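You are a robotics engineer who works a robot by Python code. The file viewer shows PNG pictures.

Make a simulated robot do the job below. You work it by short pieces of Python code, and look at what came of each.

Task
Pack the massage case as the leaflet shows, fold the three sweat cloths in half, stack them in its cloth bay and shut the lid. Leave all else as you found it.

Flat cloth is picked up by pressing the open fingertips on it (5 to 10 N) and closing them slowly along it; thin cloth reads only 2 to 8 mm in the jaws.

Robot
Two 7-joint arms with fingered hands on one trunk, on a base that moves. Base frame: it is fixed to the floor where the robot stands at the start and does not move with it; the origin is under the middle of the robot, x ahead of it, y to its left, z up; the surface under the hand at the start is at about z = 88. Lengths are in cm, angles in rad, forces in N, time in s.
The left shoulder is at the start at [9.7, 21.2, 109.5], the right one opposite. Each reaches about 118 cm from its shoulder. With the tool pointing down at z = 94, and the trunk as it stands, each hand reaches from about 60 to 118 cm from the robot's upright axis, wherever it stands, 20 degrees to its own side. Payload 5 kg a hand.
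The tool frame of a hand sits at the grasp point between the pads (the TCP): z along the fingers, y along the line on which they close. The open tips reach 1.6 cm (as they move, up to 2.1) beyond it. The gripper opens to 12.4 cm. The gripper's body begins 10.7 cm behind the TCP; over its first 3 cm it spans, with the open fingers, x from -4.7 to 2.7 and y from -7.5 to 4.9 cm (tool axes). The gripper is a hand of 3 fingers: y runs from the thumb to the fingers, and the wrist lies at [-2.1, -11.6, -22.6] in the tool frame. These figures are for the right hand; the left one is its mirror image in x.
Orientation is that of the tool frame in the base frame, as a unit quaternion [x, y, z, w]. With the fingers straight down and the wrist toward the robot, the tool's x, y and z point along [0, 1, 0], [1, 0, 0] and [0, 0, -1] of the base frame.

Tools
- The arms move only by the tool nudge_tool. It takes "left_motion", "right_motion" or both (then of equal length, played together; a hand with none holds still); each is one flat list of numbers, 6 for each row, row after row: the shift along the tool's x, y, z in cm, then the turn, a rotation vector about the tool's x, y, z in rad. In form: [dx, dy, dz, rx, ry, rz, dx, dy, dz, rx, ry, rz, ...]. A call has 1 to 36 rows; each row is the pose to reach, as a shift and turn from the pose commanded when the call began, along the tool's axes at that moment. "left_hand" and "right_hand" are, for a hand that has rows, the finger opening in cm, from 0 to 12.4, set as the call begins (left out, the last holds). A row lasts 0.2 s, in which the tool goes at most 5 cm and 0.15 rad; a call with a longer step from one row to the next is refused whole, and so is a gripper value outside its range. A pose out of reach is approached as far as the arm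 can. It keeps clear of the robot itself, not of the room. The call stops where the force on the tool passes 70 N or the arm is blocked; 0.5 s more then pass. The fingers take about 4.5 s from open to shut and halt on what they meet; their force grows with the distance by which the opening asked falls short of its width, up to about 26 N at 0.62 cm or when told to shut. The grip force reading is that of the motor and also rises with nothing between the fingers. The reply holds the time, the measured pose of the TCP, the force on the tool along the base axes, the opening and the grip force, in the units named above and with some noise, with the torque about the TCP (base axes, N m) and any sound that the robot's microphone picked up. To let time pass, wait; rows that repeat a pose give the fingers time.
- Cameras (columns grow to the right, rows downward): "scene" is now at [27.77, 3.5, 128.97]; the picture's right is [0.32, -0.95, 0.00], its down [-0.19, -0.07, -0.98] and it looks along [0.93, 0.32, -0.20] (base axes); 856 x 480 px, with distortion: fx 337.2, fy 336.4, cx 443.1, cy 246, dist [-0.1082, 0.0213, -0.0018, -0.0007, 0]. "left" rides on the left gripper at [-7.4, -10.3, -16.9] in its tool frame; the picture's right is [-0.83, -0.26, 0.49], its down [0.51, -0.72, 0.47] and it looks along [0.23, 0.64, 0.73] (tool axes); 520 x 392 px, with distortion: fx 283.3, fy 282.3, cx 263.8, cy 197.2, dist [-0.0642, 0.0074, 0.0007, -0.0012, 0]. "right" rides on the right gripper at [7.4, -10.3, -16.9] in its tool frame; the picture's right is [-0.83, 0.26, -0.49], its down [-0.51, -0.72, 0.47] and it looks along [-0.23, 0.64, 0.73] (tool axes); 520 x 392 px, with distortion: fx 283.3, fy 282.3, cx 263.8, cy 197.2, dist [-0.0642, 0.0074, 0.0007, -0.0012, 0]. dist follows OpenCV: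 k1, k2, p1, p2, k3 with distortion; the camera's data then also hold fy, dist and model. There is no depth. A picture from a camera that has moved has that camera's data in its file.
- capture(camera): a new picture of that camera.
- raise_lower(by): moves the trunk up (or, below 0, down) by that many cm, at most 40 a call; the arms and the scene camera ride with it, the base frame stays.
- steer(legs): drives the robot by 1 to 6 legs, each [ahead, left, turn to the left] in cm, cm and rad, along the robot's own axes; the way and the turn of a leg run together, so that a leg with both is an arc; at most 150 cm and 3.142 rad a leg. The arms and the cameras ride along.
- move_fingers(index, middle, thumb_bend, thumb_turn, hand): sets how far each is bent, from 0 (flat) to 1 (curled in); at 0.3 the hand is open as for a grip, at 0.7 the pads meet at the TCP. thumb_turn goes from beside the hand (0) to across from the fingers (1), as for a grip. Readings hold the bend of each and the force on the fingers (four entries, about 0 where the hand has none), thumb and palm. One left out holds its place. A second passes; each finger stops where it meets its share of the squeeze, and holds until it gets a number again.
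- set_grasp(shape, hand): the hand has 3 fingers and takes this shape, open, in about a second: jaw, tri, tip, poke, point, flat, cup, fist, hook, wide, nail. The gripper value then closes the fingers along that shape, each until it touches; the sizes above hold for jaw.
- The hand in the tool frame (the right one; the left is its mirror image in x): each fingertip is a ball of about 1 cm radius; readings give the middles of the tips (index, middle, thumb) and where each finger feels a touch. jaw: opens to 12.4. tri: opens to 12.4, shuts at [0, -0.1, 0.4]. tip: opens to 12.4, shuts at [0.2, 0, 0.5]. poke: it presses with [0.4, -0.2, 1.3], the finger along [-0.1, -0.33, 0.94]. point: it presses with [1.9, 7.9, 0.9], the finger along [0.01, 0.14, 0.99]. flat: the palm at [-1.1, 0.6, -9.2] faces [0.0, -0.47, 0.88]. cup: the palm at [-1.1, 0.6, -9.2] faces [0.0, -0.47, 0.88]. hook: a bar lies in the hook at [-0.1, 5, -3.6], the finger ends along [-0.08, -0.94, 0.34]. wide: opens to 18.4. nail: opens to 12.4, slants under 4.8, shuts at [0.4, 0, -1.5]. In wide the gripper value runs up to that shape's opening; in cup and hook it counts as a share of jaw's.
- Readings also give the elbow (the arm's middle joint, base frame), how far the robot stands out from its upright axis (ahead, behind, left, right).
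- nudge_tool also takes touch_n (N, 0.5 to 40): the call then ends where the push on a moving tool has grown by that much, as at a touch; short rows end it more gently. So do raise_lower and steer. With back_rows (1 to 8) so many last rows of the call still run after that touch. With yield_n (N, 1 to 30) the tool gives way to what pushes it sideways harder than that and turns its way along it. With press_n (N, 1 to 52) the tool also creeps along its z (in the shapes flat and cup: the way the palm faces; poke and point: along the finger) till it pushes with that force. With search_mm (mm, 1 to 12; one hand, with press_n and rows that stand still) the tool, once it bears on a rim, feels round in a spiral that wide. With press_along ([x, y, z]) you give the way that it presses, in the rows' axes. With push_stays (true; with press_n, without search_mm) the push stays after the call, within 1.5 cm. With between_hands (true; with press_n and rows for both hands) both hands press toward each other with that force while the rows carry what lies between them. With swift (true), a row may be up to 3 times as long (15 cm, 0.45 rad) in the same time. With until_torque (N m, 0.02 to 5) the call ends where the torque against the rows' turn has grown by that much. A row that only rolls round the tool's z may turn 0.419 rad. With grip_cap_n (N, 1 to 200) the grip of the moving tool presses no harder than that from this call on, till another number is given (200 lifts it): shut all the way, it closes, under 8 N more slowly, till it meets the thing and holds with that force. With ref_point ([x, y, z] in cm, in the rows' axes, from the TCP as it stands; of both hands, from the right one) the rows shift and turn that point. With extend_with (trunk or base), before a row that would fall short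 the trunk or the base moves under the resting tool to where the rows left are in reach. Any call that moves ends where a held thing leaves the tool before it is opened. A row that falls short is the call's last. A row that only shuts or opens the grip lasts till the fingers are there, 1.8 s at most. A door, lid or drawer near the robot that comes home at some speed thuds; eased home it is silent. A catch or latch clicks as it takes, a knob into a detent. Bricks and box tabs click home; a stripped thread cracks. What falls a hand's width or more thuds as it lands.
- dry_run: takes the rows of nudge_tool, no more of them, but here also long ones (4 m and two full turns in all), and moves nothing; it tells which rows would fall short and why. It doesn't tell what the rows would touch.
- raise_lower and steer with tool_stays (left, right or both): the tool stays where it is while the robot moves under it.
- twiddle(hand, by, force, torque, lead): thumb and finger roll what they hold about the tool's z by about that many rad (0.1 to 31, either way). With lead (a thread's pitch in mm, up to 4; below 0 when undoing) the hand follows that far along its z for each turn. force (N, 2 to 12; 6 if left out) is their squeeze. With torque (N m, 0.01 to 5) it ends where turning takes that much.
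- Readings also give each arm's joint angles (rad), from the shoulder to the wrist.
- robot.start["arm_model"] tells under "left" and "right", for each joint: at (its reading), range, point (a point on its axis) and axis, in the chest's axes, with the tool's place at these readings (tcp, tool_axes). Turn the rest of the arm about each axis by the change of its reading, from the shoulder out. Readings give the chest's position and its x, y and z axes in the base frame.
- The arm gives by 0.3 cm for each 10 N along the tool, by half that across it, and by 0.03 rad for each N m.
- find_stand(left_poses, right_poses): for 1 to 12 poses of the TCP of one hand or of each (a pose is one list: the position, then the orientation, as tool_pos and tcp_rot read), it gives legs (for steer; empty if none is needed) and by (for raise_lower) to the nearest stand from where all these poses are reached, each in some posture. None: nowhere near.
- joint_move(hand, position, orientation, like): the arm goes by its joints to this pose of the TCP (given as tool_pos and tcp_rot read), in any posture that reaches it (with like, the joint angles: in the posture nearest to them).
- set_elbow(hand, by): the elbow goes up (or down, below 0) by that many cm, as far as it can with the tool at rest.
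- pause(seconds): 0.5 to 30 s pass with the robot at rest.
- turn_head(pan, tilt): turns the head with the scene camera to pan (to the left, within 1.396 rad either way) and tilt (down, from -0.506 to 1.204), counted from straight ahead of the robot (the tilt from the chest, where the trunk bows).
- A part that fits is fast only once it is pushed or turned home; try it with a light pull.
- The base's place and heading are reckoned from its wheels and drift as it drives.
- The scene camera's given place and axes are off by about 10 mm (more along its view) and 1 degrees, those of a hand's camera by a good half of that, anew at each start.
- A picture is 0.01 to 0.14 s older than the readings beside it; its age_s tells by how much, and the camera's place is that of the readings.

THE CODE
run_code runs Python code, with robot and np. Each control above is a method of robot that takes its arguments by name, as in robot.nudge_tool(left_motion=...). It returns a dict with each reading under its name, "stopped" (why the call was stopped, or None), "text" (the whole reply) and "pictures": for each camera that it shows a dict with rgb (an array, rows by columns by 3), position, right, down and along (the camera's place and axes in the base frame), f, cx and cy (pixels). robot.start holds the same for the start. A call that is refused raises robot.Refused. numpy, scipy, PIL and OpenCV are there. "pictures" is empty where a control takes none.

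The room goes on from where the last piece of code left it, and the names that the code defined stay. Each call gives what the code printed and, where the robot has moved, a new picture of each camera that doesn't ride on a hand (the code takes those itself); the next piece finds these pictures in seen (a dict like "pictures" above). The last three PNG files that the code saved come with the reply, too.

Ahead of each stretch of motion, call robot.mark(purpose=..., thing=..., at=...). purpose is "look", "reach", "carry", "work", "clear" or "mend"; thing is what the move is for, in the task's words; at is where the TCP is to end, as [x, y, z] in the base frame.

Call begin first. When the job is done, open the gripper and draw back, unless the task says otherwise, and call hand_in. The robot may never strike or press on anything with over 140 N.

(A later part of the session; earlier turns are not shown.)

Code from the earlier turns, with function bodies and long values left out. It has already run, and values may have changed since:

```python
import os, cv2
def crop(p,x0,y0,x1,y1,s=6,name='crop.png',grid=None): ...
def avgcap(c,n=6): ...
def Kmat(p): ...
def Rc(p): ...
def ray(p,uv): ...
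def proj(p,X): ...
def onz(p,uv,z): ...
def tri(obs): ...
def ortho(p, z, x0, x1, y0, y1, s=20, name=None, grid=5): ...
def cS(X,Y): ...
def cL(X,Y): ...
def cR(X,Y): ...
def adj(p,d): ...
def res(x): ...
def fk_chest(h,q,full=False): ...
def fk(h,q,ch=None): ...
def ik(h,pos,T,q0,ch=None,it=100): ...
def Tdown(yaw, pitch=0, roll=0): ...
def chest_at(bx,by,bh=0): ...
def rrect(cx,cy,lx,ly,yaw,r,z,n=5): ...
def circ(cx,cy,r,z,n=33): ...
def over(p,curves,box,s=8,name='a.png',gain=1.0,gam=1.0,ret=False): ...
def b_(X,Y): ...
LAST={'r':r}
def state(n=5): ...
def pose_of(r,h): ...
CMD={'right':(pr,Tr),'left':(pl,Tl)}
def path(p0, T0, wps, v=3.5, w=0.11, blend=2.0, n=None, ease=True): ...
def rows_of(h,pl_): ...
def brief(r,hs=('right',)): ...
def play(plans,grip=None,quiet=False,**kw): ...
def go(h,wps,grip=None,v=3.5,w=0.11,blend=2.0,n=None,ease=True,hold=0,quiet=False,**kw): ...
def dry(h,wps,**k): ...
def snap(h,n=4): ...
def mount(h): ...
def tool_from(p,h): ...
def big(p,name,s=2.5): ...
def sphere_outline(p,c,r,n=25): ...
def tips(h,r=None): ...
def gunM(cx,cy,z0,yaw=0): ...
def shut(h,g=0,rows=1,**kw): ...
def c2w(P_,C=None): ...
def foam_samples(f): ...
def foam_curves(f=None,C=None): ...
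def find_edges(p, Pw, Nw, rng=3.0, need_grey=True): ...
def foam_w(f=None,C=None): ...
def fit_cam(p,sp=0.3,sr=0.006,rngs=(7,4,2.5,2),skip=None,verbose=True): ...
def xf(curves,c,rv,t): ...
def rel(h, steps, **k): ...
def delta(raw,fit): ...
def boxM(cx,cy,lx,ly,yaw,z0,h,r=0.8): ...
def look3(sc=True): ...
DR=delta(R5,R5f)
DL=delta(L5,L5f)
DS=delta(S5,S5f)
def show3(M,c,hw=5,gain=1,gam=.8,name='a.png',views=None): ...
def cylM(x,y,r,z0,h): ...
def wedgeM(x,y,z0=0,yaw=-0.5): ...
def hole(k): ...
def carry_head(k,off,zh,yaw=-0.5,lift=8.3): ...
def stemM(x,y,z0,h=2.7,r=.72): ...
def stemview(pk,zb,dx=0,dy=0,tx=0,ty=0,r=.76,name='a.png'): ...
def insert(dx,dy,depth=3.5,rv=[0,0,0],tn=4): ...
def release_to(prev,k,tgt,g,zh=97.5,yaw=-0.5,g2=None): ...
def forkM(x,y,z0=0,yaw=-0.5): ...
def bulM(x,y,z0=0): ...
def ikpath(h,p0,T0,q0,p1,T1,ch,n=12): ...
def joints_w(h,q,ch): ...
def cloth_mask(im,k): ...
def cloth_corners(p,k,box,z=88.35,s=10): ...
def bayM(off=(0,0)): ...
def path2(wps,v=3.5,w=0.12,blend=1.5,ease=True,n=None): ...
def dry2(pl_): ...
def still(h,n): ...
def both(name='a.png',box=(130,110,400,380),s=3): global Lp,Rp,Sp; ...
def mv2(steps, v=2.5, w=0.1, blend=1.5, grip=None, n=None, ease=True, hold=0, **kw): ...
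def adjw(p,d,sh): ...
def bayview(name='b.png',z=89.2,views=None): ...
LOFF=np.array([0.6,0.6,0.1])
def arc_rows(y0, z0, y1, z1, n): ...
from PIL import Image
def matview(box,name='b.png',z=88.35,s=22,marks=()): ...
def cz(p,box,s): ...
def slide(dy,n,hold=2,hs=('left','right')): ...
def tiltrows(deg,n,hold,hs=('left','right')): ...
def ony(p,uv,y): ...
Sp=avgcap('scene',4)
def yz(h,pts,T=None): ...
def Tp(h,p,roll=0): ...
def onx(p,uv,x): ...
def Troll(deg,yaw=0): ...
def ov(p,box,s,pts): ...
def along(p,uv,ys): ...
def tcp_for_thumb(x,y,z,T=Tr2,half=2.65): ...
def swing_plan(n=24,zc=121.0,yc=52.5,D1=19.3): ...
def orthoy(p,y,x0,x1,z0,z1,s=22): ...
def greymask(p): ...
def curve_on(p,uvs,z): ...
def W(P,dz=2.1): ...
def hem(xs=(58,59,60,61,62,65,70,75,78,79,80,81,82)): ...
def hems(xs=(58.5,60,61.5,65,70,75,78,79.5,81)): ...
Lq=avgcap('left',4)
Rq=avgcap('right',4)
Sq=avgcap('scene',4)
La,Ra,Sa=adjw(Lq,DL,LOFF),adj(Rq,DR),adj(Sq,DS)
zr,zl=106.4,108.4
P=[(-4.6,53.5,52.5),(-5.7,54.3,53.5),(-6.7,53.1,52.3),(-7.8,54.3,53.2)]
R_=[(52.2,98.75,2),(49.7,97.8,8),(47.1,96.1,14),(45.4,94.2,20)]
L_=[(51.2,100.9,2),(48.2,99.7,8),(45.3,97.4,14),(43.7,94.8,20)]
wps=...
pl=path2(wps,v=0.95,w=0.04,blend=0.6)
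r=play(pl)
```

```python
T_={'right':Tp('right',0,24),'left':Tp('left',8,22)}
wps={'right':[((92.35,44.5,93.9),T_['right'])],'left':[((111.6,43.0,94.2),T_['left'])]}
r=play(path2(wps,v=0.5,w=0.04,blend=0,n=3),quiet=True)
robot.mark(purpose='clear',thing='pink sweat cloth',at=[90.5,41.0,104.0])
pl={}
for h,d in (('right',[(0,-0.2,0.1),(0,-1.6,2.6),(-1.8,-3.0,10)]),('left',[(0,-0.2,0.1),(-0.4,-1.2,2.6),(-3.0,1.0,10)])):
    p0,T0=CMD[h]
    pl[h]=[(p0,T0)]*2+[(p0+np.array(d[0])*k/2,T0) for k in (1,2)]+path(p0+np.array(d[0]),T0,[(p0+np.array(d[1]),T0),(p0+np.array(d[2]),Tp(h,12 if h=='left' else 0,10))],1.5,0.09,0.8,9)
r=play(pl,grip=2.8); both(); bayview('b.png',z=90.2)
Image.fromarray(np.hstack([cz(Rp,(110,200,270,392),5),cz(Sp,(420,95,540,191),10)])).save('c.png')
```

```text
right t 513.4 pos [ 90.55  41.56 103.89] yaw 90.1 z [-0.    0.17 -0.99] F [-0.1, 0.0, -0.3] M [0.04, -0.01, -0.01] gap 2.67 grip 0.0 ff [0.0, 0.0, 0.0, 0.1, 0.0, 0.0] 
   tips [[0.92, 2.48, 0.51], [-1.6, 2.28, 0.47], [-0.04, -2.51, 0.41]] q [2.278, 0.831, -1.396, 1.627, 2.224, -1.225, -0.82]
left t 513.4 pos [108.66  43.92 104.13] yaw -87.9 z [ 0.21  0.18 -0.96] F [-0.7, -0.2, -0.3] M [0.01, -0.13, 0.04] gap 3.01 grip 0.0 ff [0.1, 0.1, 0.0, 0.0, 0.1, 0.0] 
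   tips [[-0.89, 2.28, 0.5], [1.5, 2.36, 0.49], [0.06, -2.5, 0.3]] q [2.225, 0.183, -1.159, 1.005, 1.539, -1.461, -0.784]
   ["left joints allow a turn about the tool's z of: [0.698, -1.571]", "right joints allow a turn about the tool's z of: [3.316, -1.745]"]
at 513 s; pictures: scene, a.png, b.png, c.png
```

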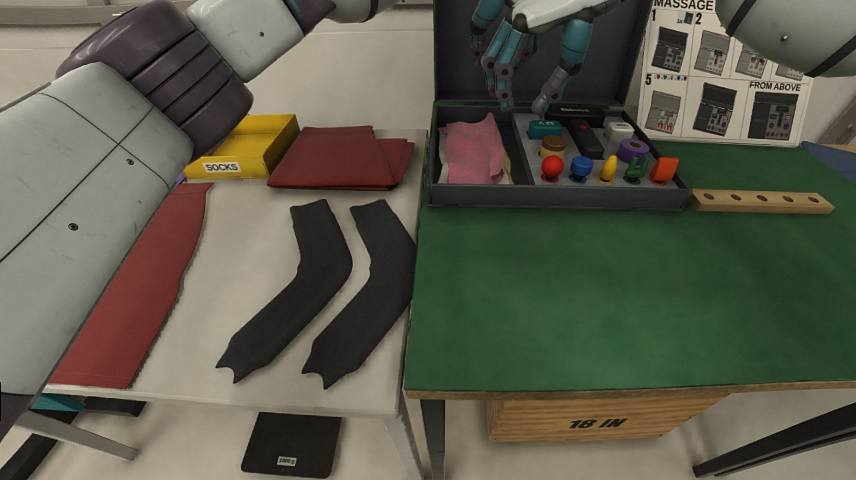

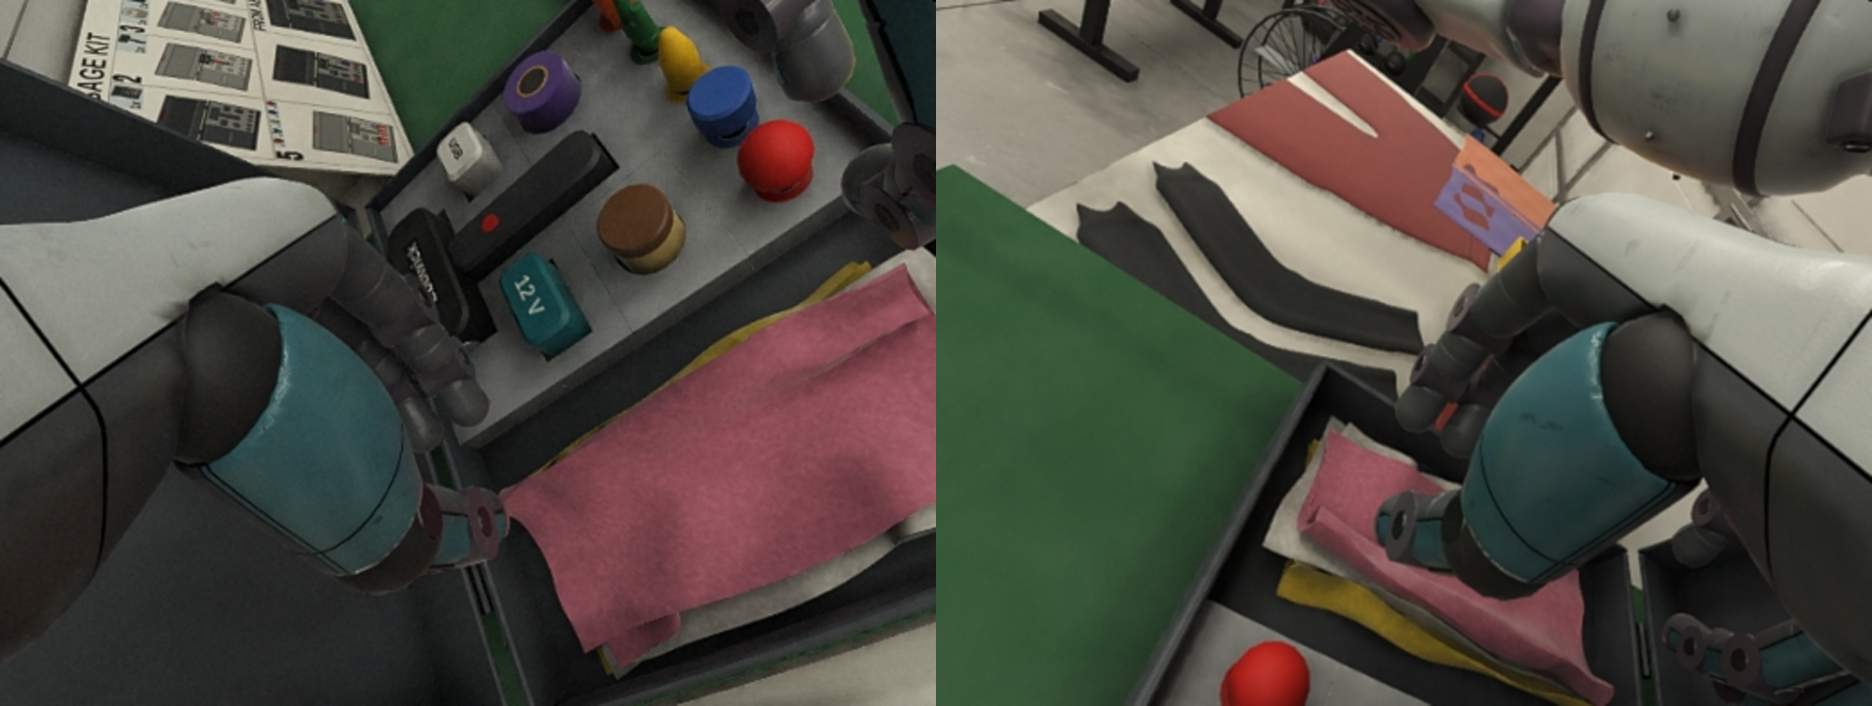

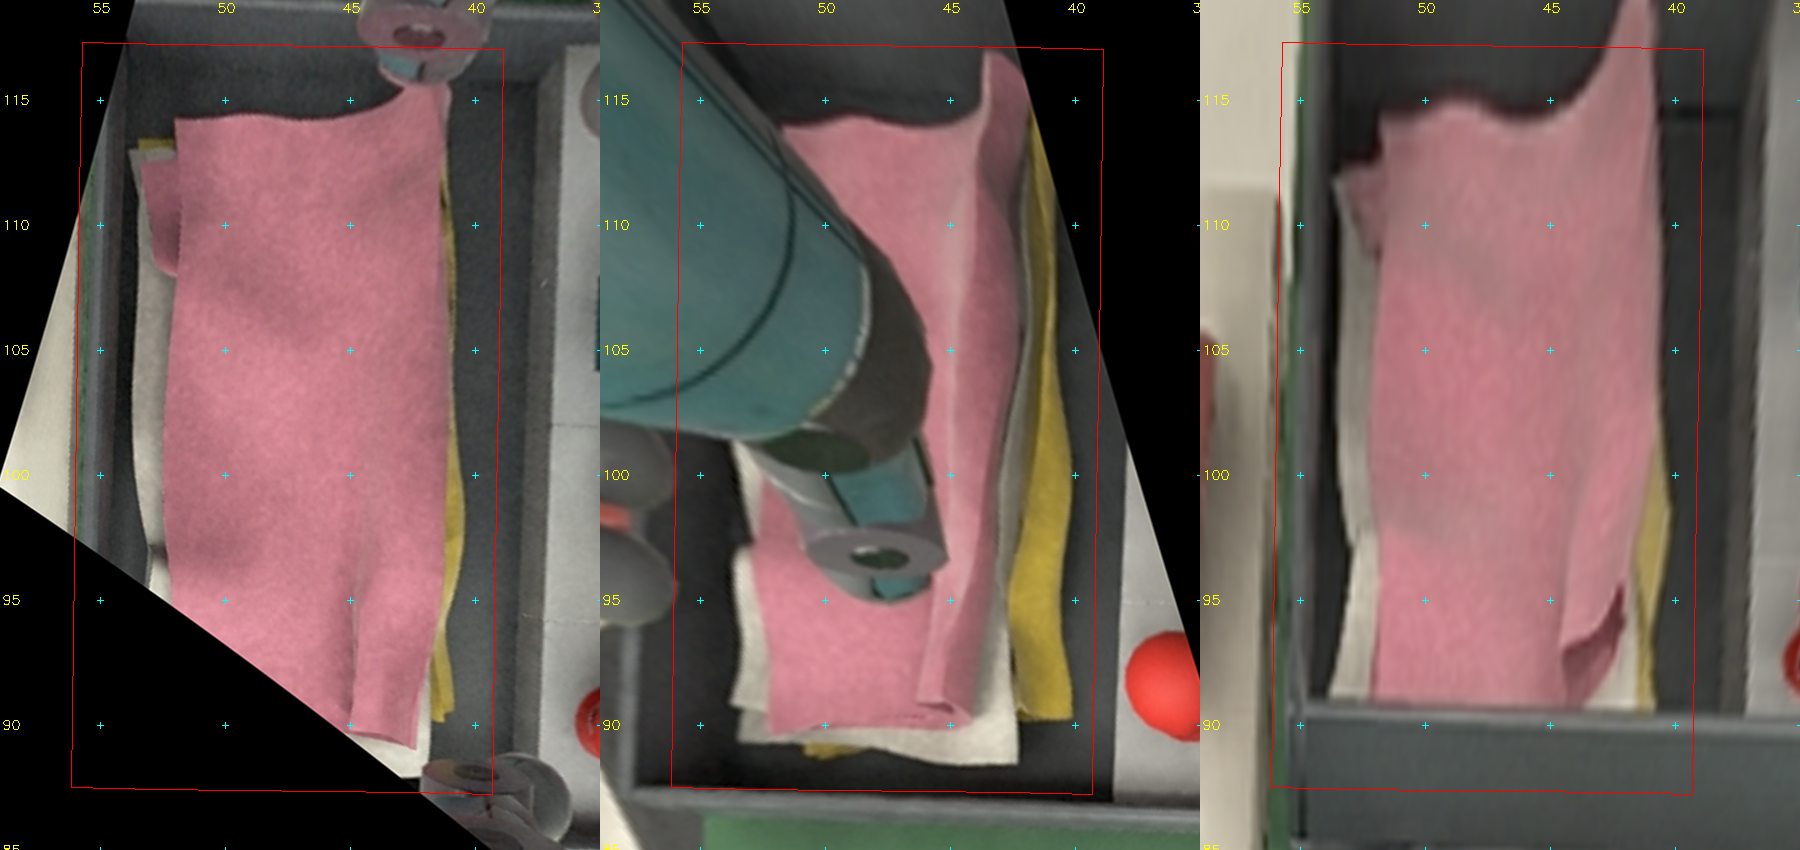

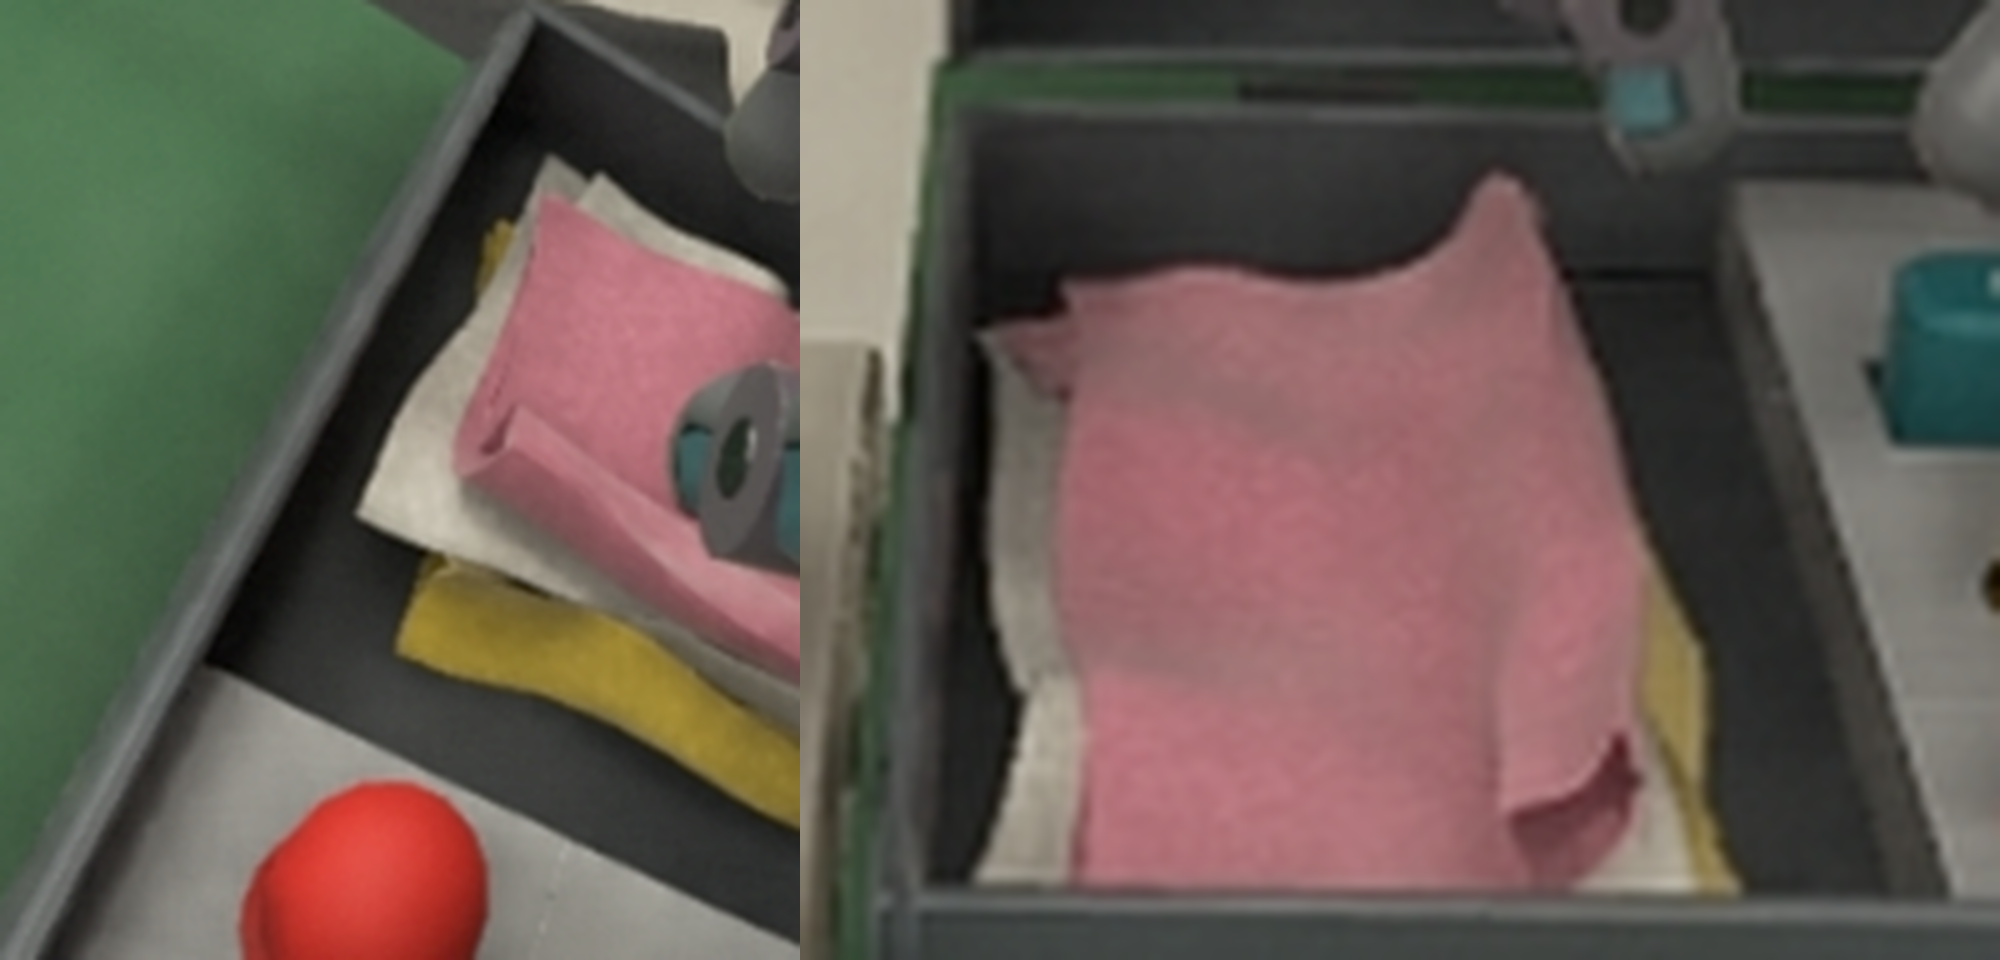

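```python
print(Sp['along'],Sp['position'])
robot.mark(purpose='look',thing='lid',at=list(map(float,CMD['right'][0].round(1))))
r=robot.turn_head(pan=-0.2,tilt=0.45); LAST['r']=r
both(); print(Sp['along'],Sp['position'])
Image.fromarray(cv2.resize(Sp['rgb'],None,fx=2,fy=2,interpolation=cv2.INTER_CUBIC)).save('b.png')
```

```text
[ 0.7  -0.02 -0.72] [ 43.37  53.12 123.4 ]
[ 0.88 -0.2  -0.43] [ 44.54  50.96 126.88]
at 515 s; pictures: scene, a.png, b.png
```

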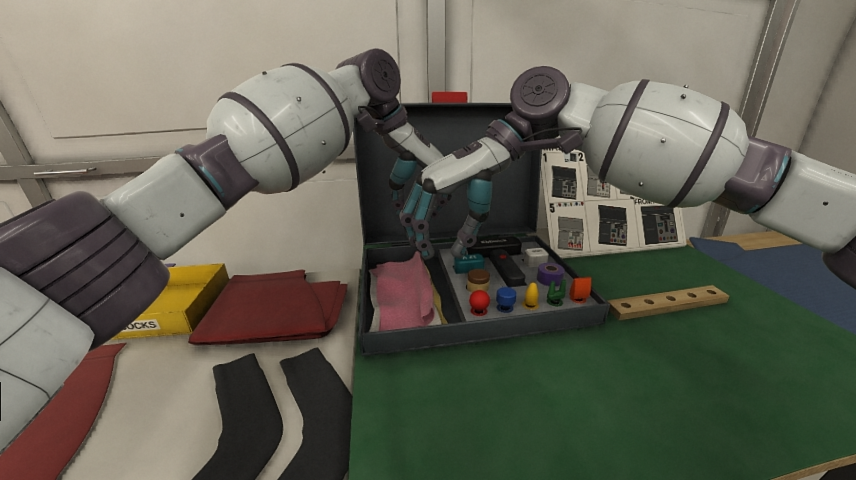

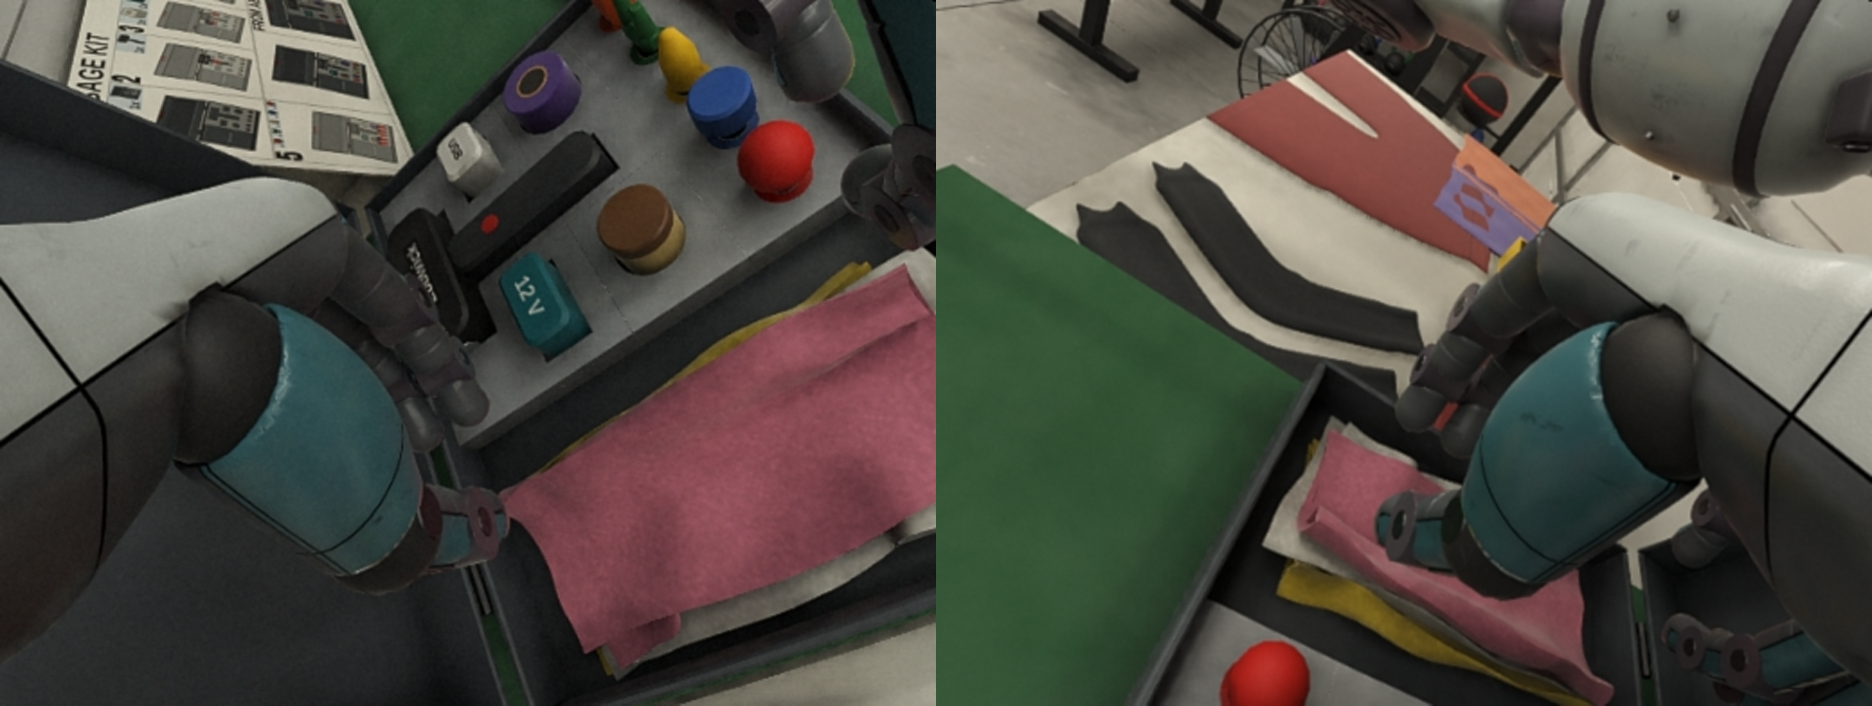

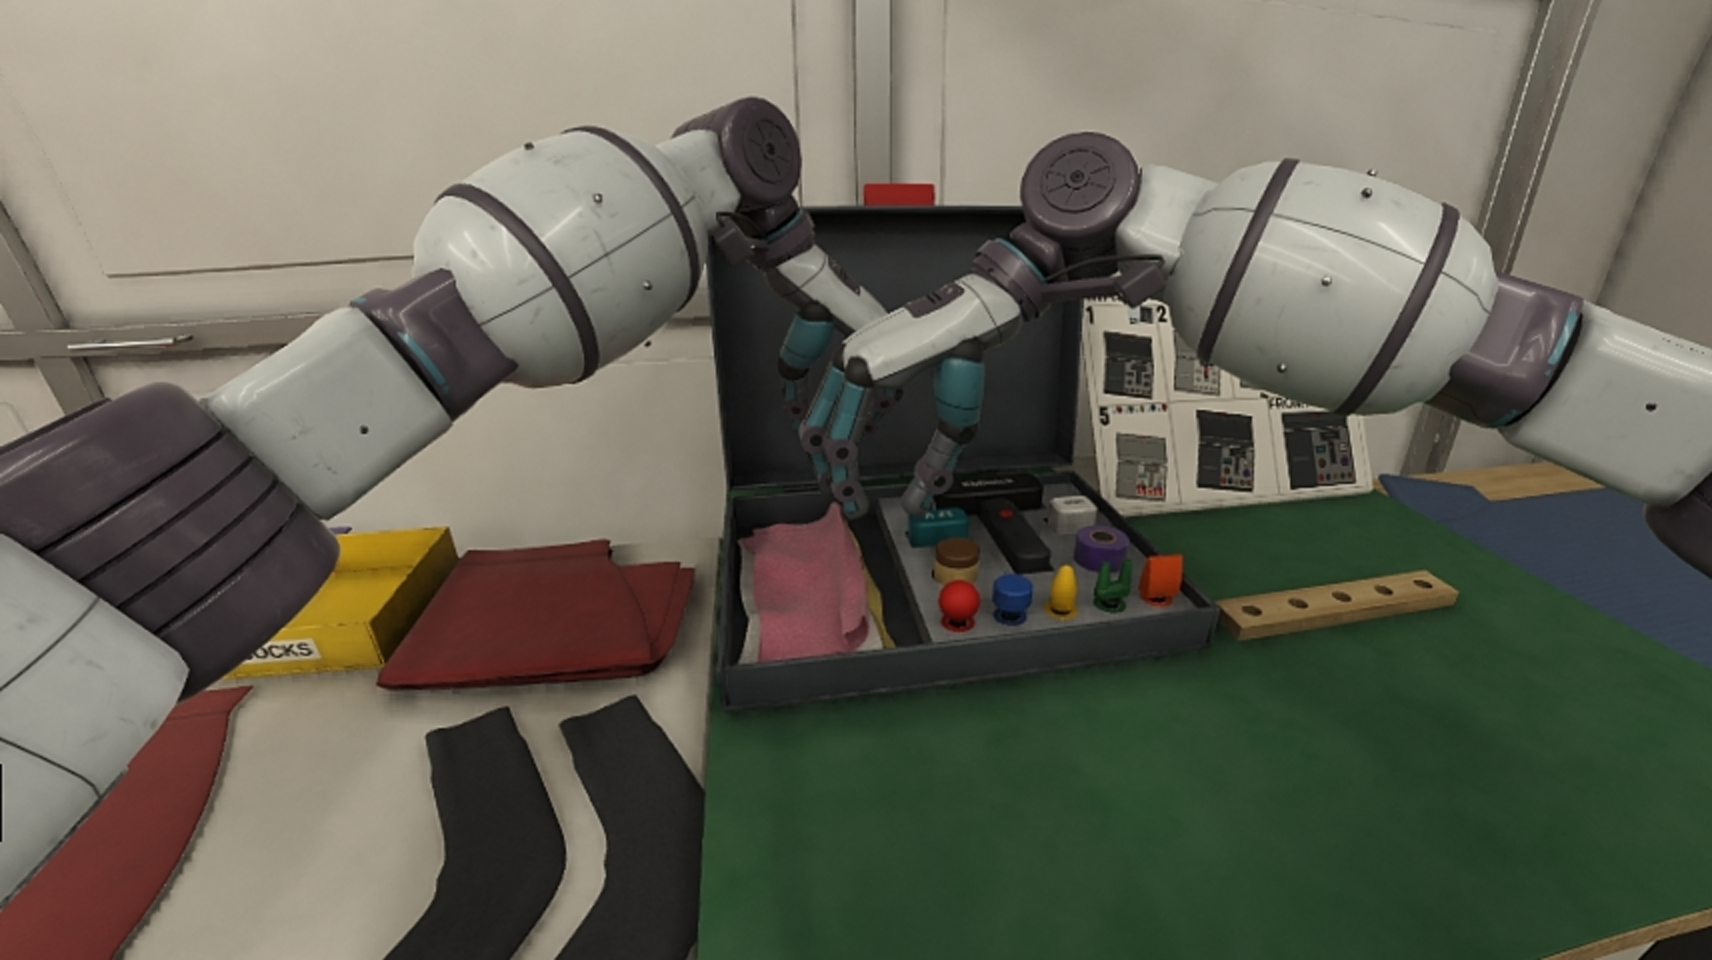

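```python
Lq=avgcap('left',5); Rq=avgcap('right',5); Sq=avgcap('scene',6)
La,Ra,Sa=adjw(Lq,DL,LOFF),adj(Rq,DR),adj(Sq,DS)
Image.fromarray(np.hstack([cz(Rq,(175,250,255,330),11),cz(Sq,(400,285,455,340),16)])).save('c.png')
Image.fromarray(np.hstack([cz(Lq,(420,120,520,220),9),cz(Rq,(300,292,400,392),9)])).save('d.png')
print(La['position'],Ra['position'],Sa['position'])
```

```text
[ 97.16  50.54 120.16] [ 83.16  28.76 119.  ] [ 44.59  51.39 126.75]
at 515 s; pictures: c.png, d.png
```

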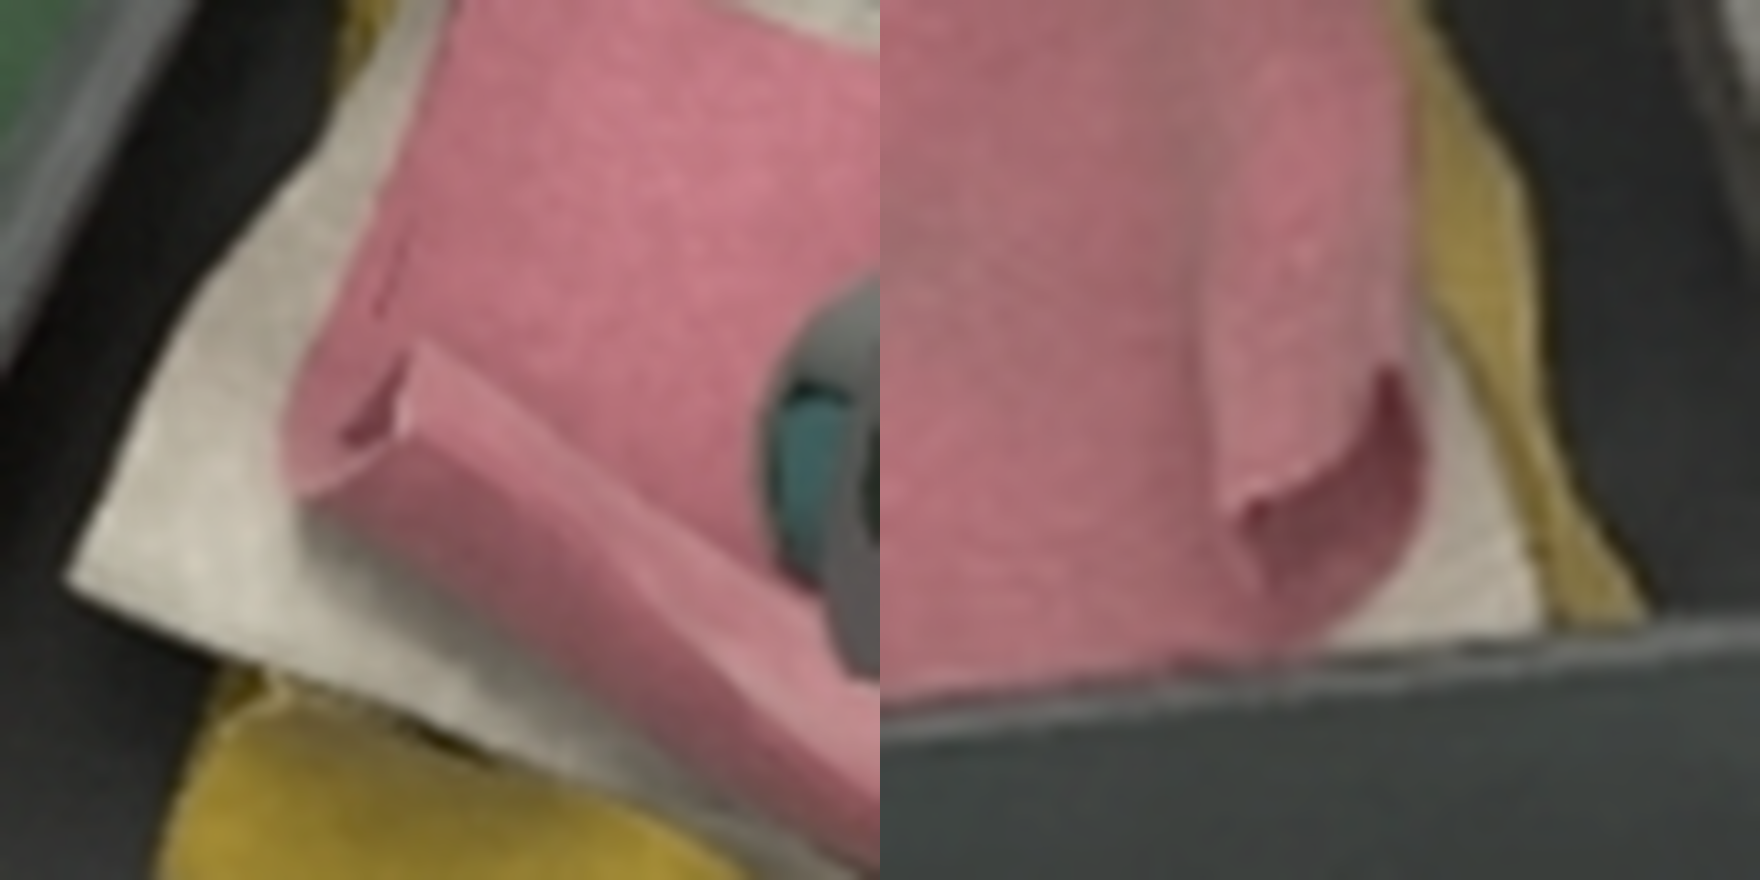

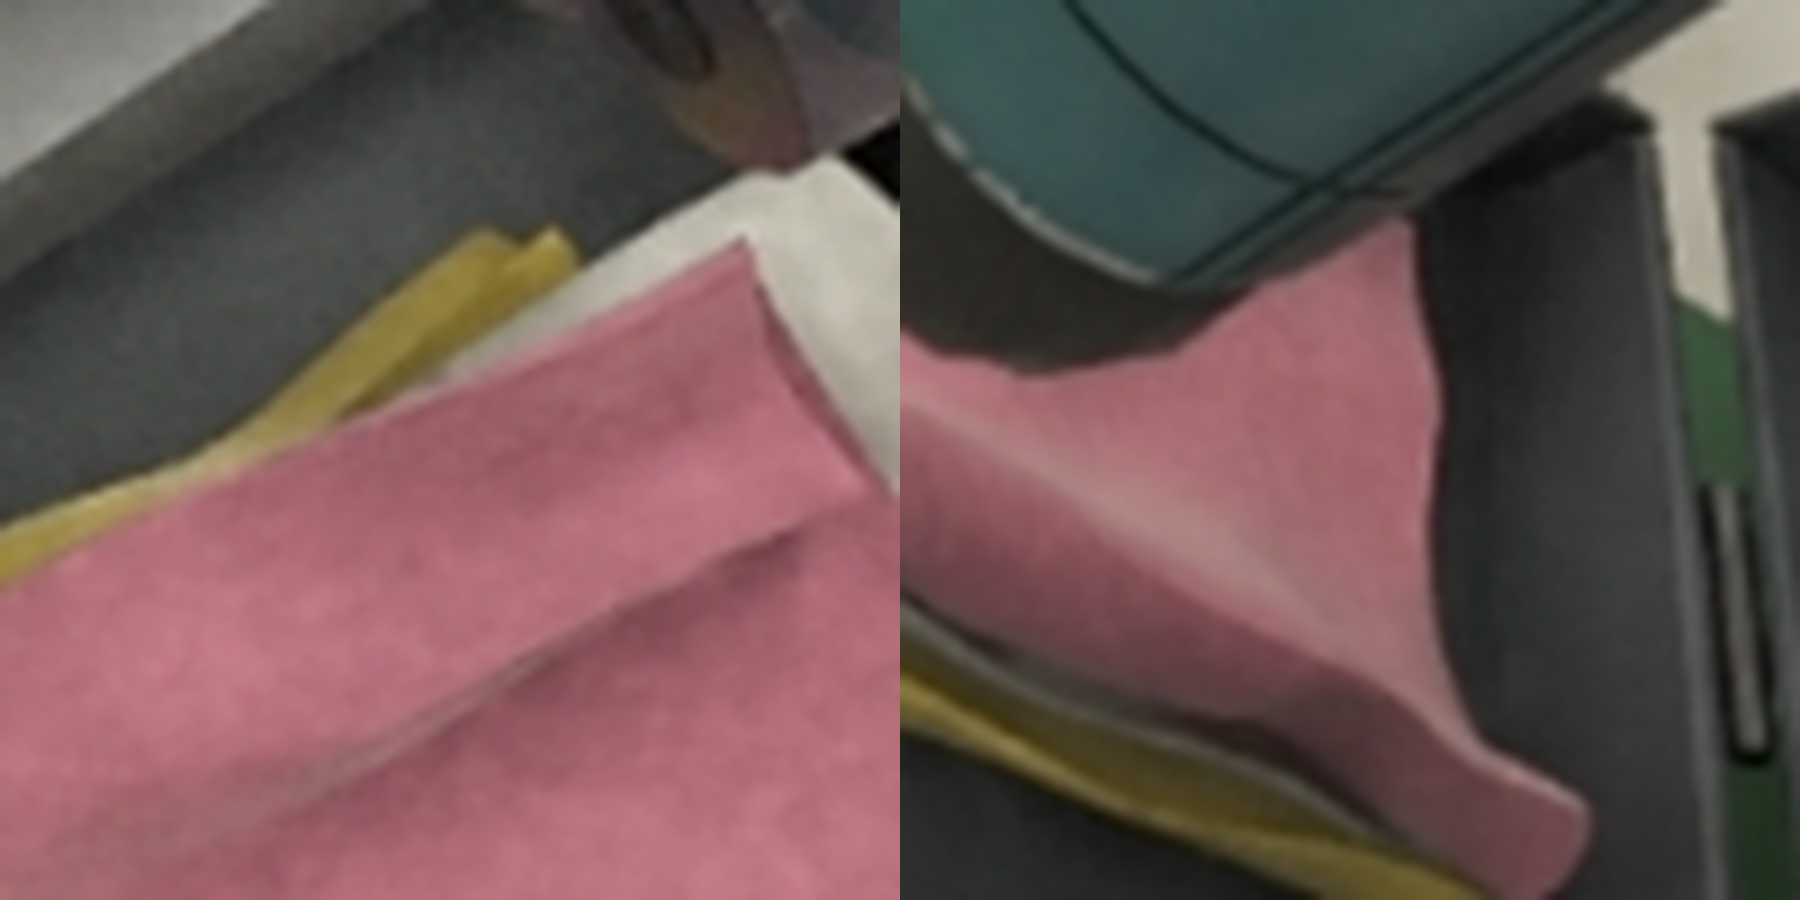

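```python
print('left lobe',tri([(Ra,(212.7,281.2)),(Sa,(421.75,316.6)),(La,(516.7,174.1))]))
print('apex',tri([(Ra,(211.5,289.7)),(Sa,(431.75,308)),(La,(502.8,146.4))]))
print('right lobe',tri([(Ra,(202.3,295.2)),(Sa,(434,314.4))]))
print('grey fold',tri([(Ra,(175+65/11,250+578/11)),(La,(420+825/9,120+153/9))]))
print('far apex',tri([(Ra,(300+(1480-900)/9,292+750/9)),(Sa,(418,252))]))
for uv in ((432,92),(467,92),(432,102.5),(467.5,102.5),(450,103),(450,106)):
    print(uv,onx(Sa,uv,121.0).round(1),onx(Sa,uv,123.0).round(1))
Image.fromarray(cz(Sq,(390,75,530,135),12)).save('c.png')
```

```text
left lobe (array([90.31, 45.24, 91.83]), [array([-1.4, -0.6]), array([-0.9, -0.2]), array([-2.9, -0.6])])
apex (array([90.05, 43.36, 93.52]), [array([-1.3, -1.1]), array([ 0.2, -0.3]), array([-1.8,  1.1])])
right lobe (array([89.87, 43.06, 92.21]), [array([ 0.1, -0.1]), array([0.1, 0. ])])
grey fold (array([88.27, 42.23, 90.63]), [array([-0.9, -1.5]), array([-2.5,  0.4])])
far apex (array([111.88,  42.32,  93.07]), [array([ 1.2, -0.8]), array([0.5, 0.6])])
(432, 92) [121.   37.  126.4] [123.   36.6 126.3]
(467, 92) [121.   29.2 126.3] [123.   28.7 126.3]
(432, 102.5) [121.   37.  124.2] [123.   36.7 124.1]
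(467.5, 102.5) [121.   29.1 124.2] [123.   28.5 124.1]
(450, 103) [121.   33.  124.1] [123.   32.6 124. ]
(450, 106) [121.   33.  123.5] [123.   32.6 123.4]
at 515 s; pictures: c.png
```

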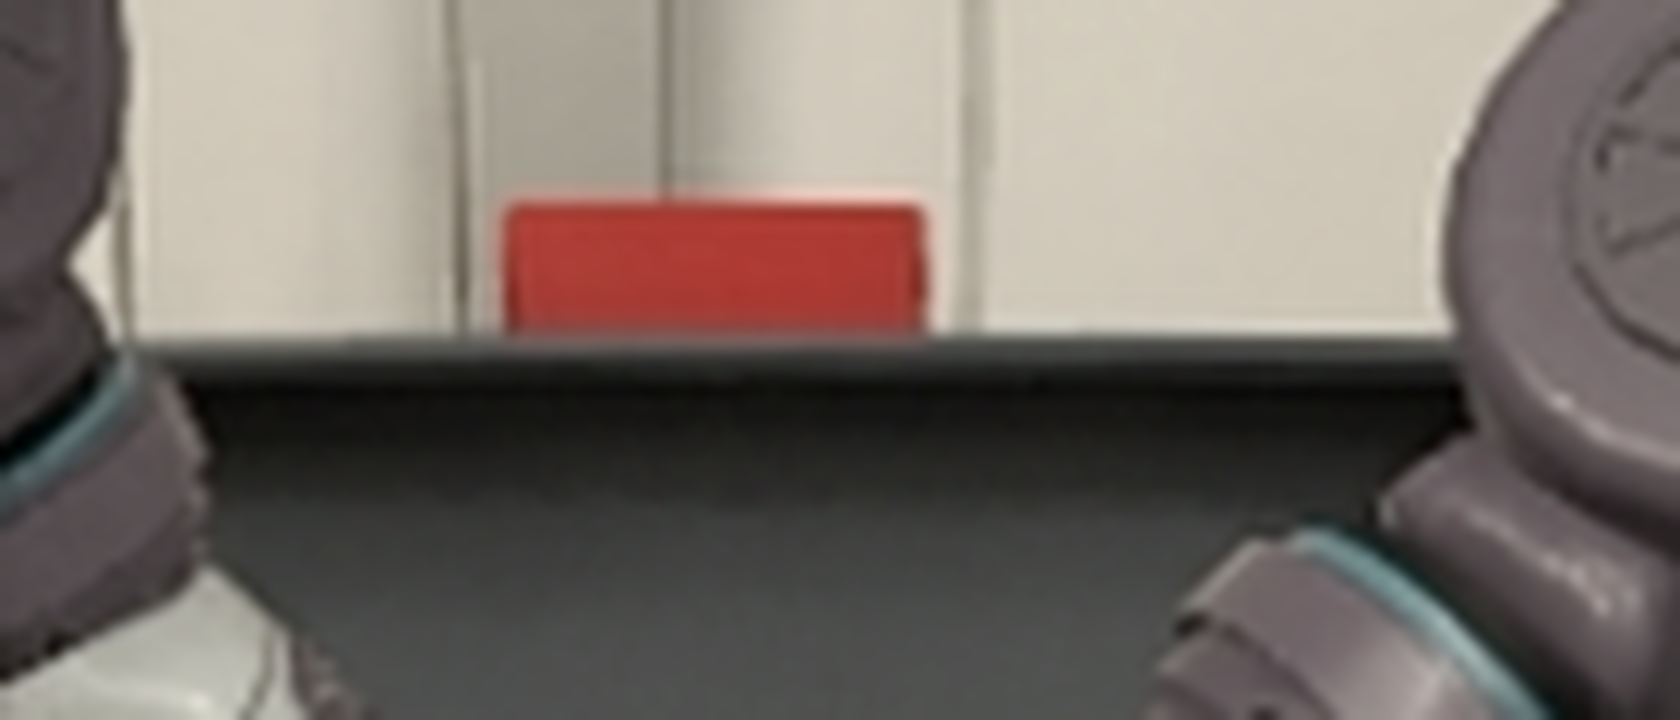

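```python
for h in ('left','right'): CMD[h]=pose_of(LAST['r'],h)
robot.mark(purpose='work',thing='pink sweat cloth',at=[91.8,45.2,92.9])
T=Tp('right',0,0)
a=path(*CMD['right'],[((91.6,48.3,98.0),T),((91.8,49.3,93.0),T)],1.9,0.06,1.0,10)
b=path(*a[-1],[((91.8,45.4,92.85),T),((91.7,44.7,94.0),T),((91.0,44.0,101.5),T)],0.9,0.06,0.35,14)
R=a+b
L=path(*CMD['left'],[((102,58,110),Tp('left',15)),((82,72,112),Tp('left',15))],3.5,0.1,3,18); L+=[L[-1]]*(len(R)-len(L))
pl={'right':R,'left':L}; dry2(pl)
print(np.array([p for p,_ in R]).round(1)[8:20].tolist())
```

```text
24 every row is in reach
left fingertips at the last pose, as now bent (base frame): [[81.3, 69.8, 111.3], [83.6, 69.7, 111.9], [82.1, 74.6, 111.7]]
right fingertips at the last pose, as now bent (base frame): [[90.1, 46.4, 101.0], [92.6, 46.3, 101.0], [91.0, 41.5, 101.1]]
[[91.8, 49.2, 93.5], [91.8, 49.3, 93.0], [91.8, 48.9, 93.0], [91.8, 48.2, 93.0], [91.8, 47.1, 92.9], [91.8, 46.1, 92.9], [91.8, 45.2, 93.2], [91.7, 44.7, 94.2], [91.6, 44.6, 95.2], [91.5, 44.5, 96.3], [91.4, 44.4, 97.4], [91.3, 44.3, 98.5]]
at 515 s; pictures: scene
```

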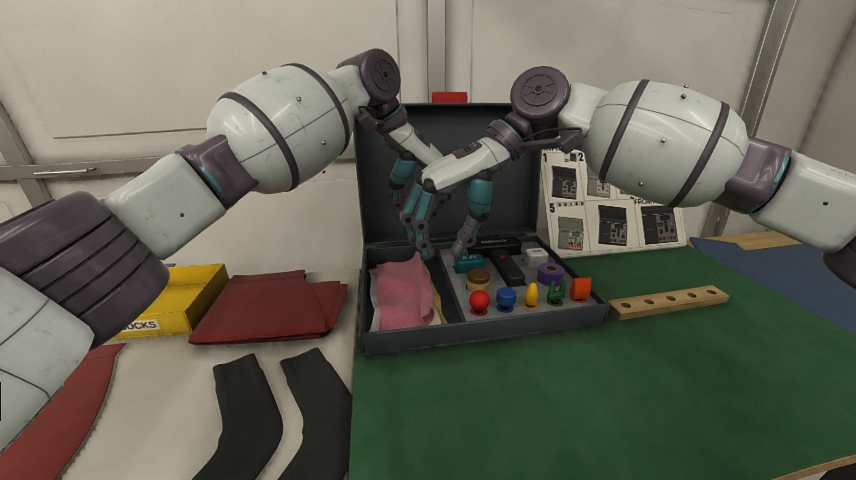

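```python
r=play(pl); print(r['right_elbow'],r['left_elbow']); both(); bayview('b.png',z=90.5)
Image.fromarray(np.hstack([cz(Rp,(110,200,370,392),4),cz(Sp,(360,245,456,341),8)])).save('c.png')
```

```text
right t 519.9 pos [ 91.02  44.   101.56] yaw 89.8 z [ 0.    0.01 -1.  ] F [-0.1, -0.1, -0.1] M [0.01, 0.0, 0.0] gap 2.67 grip 0.0 ff [0.1, 0.0, 0.0, 0.1, 0.0, 0.0] 
   tips [[0.92, 2.48, 0.51], [-1.6, 2.28, 0.47], [-0.04, -2.51, 0.41]] q [2.344, 0.749, -1.485, 1.627, 2.114, -1.25, -0.73]
left t 519.9 pos [ 82.07  72.08 111.96] yaw -90.1 z [ 0.26 -0.   -0.97] F [-0.7, -0.1, -0.1] M [0.0, -0.12, 0.05] gap 3.01 grip 0.0 ff [0.0, 0.1, 0.1, 0.1, 0.0, 0.0] 
   tips [[-0.89, 2.28, 0.5], [1.5, 2.36, 0.49], [0.06, -2.5, 0.3]] q [2.068, 0.99, -0.838, 1.951, 1.902, -1.497, -0.6]
   ["left joints allow a turn about the tool's z of: [2.443, -3.316]", "right joints allow a turn about the tool's z of: [3.84, -2.269]"]
[62.3, 1.5, 115.7] [56.5, 112.5, 108.5]
at 520 s; pictures: scene, a.png, b.png, c.png
```

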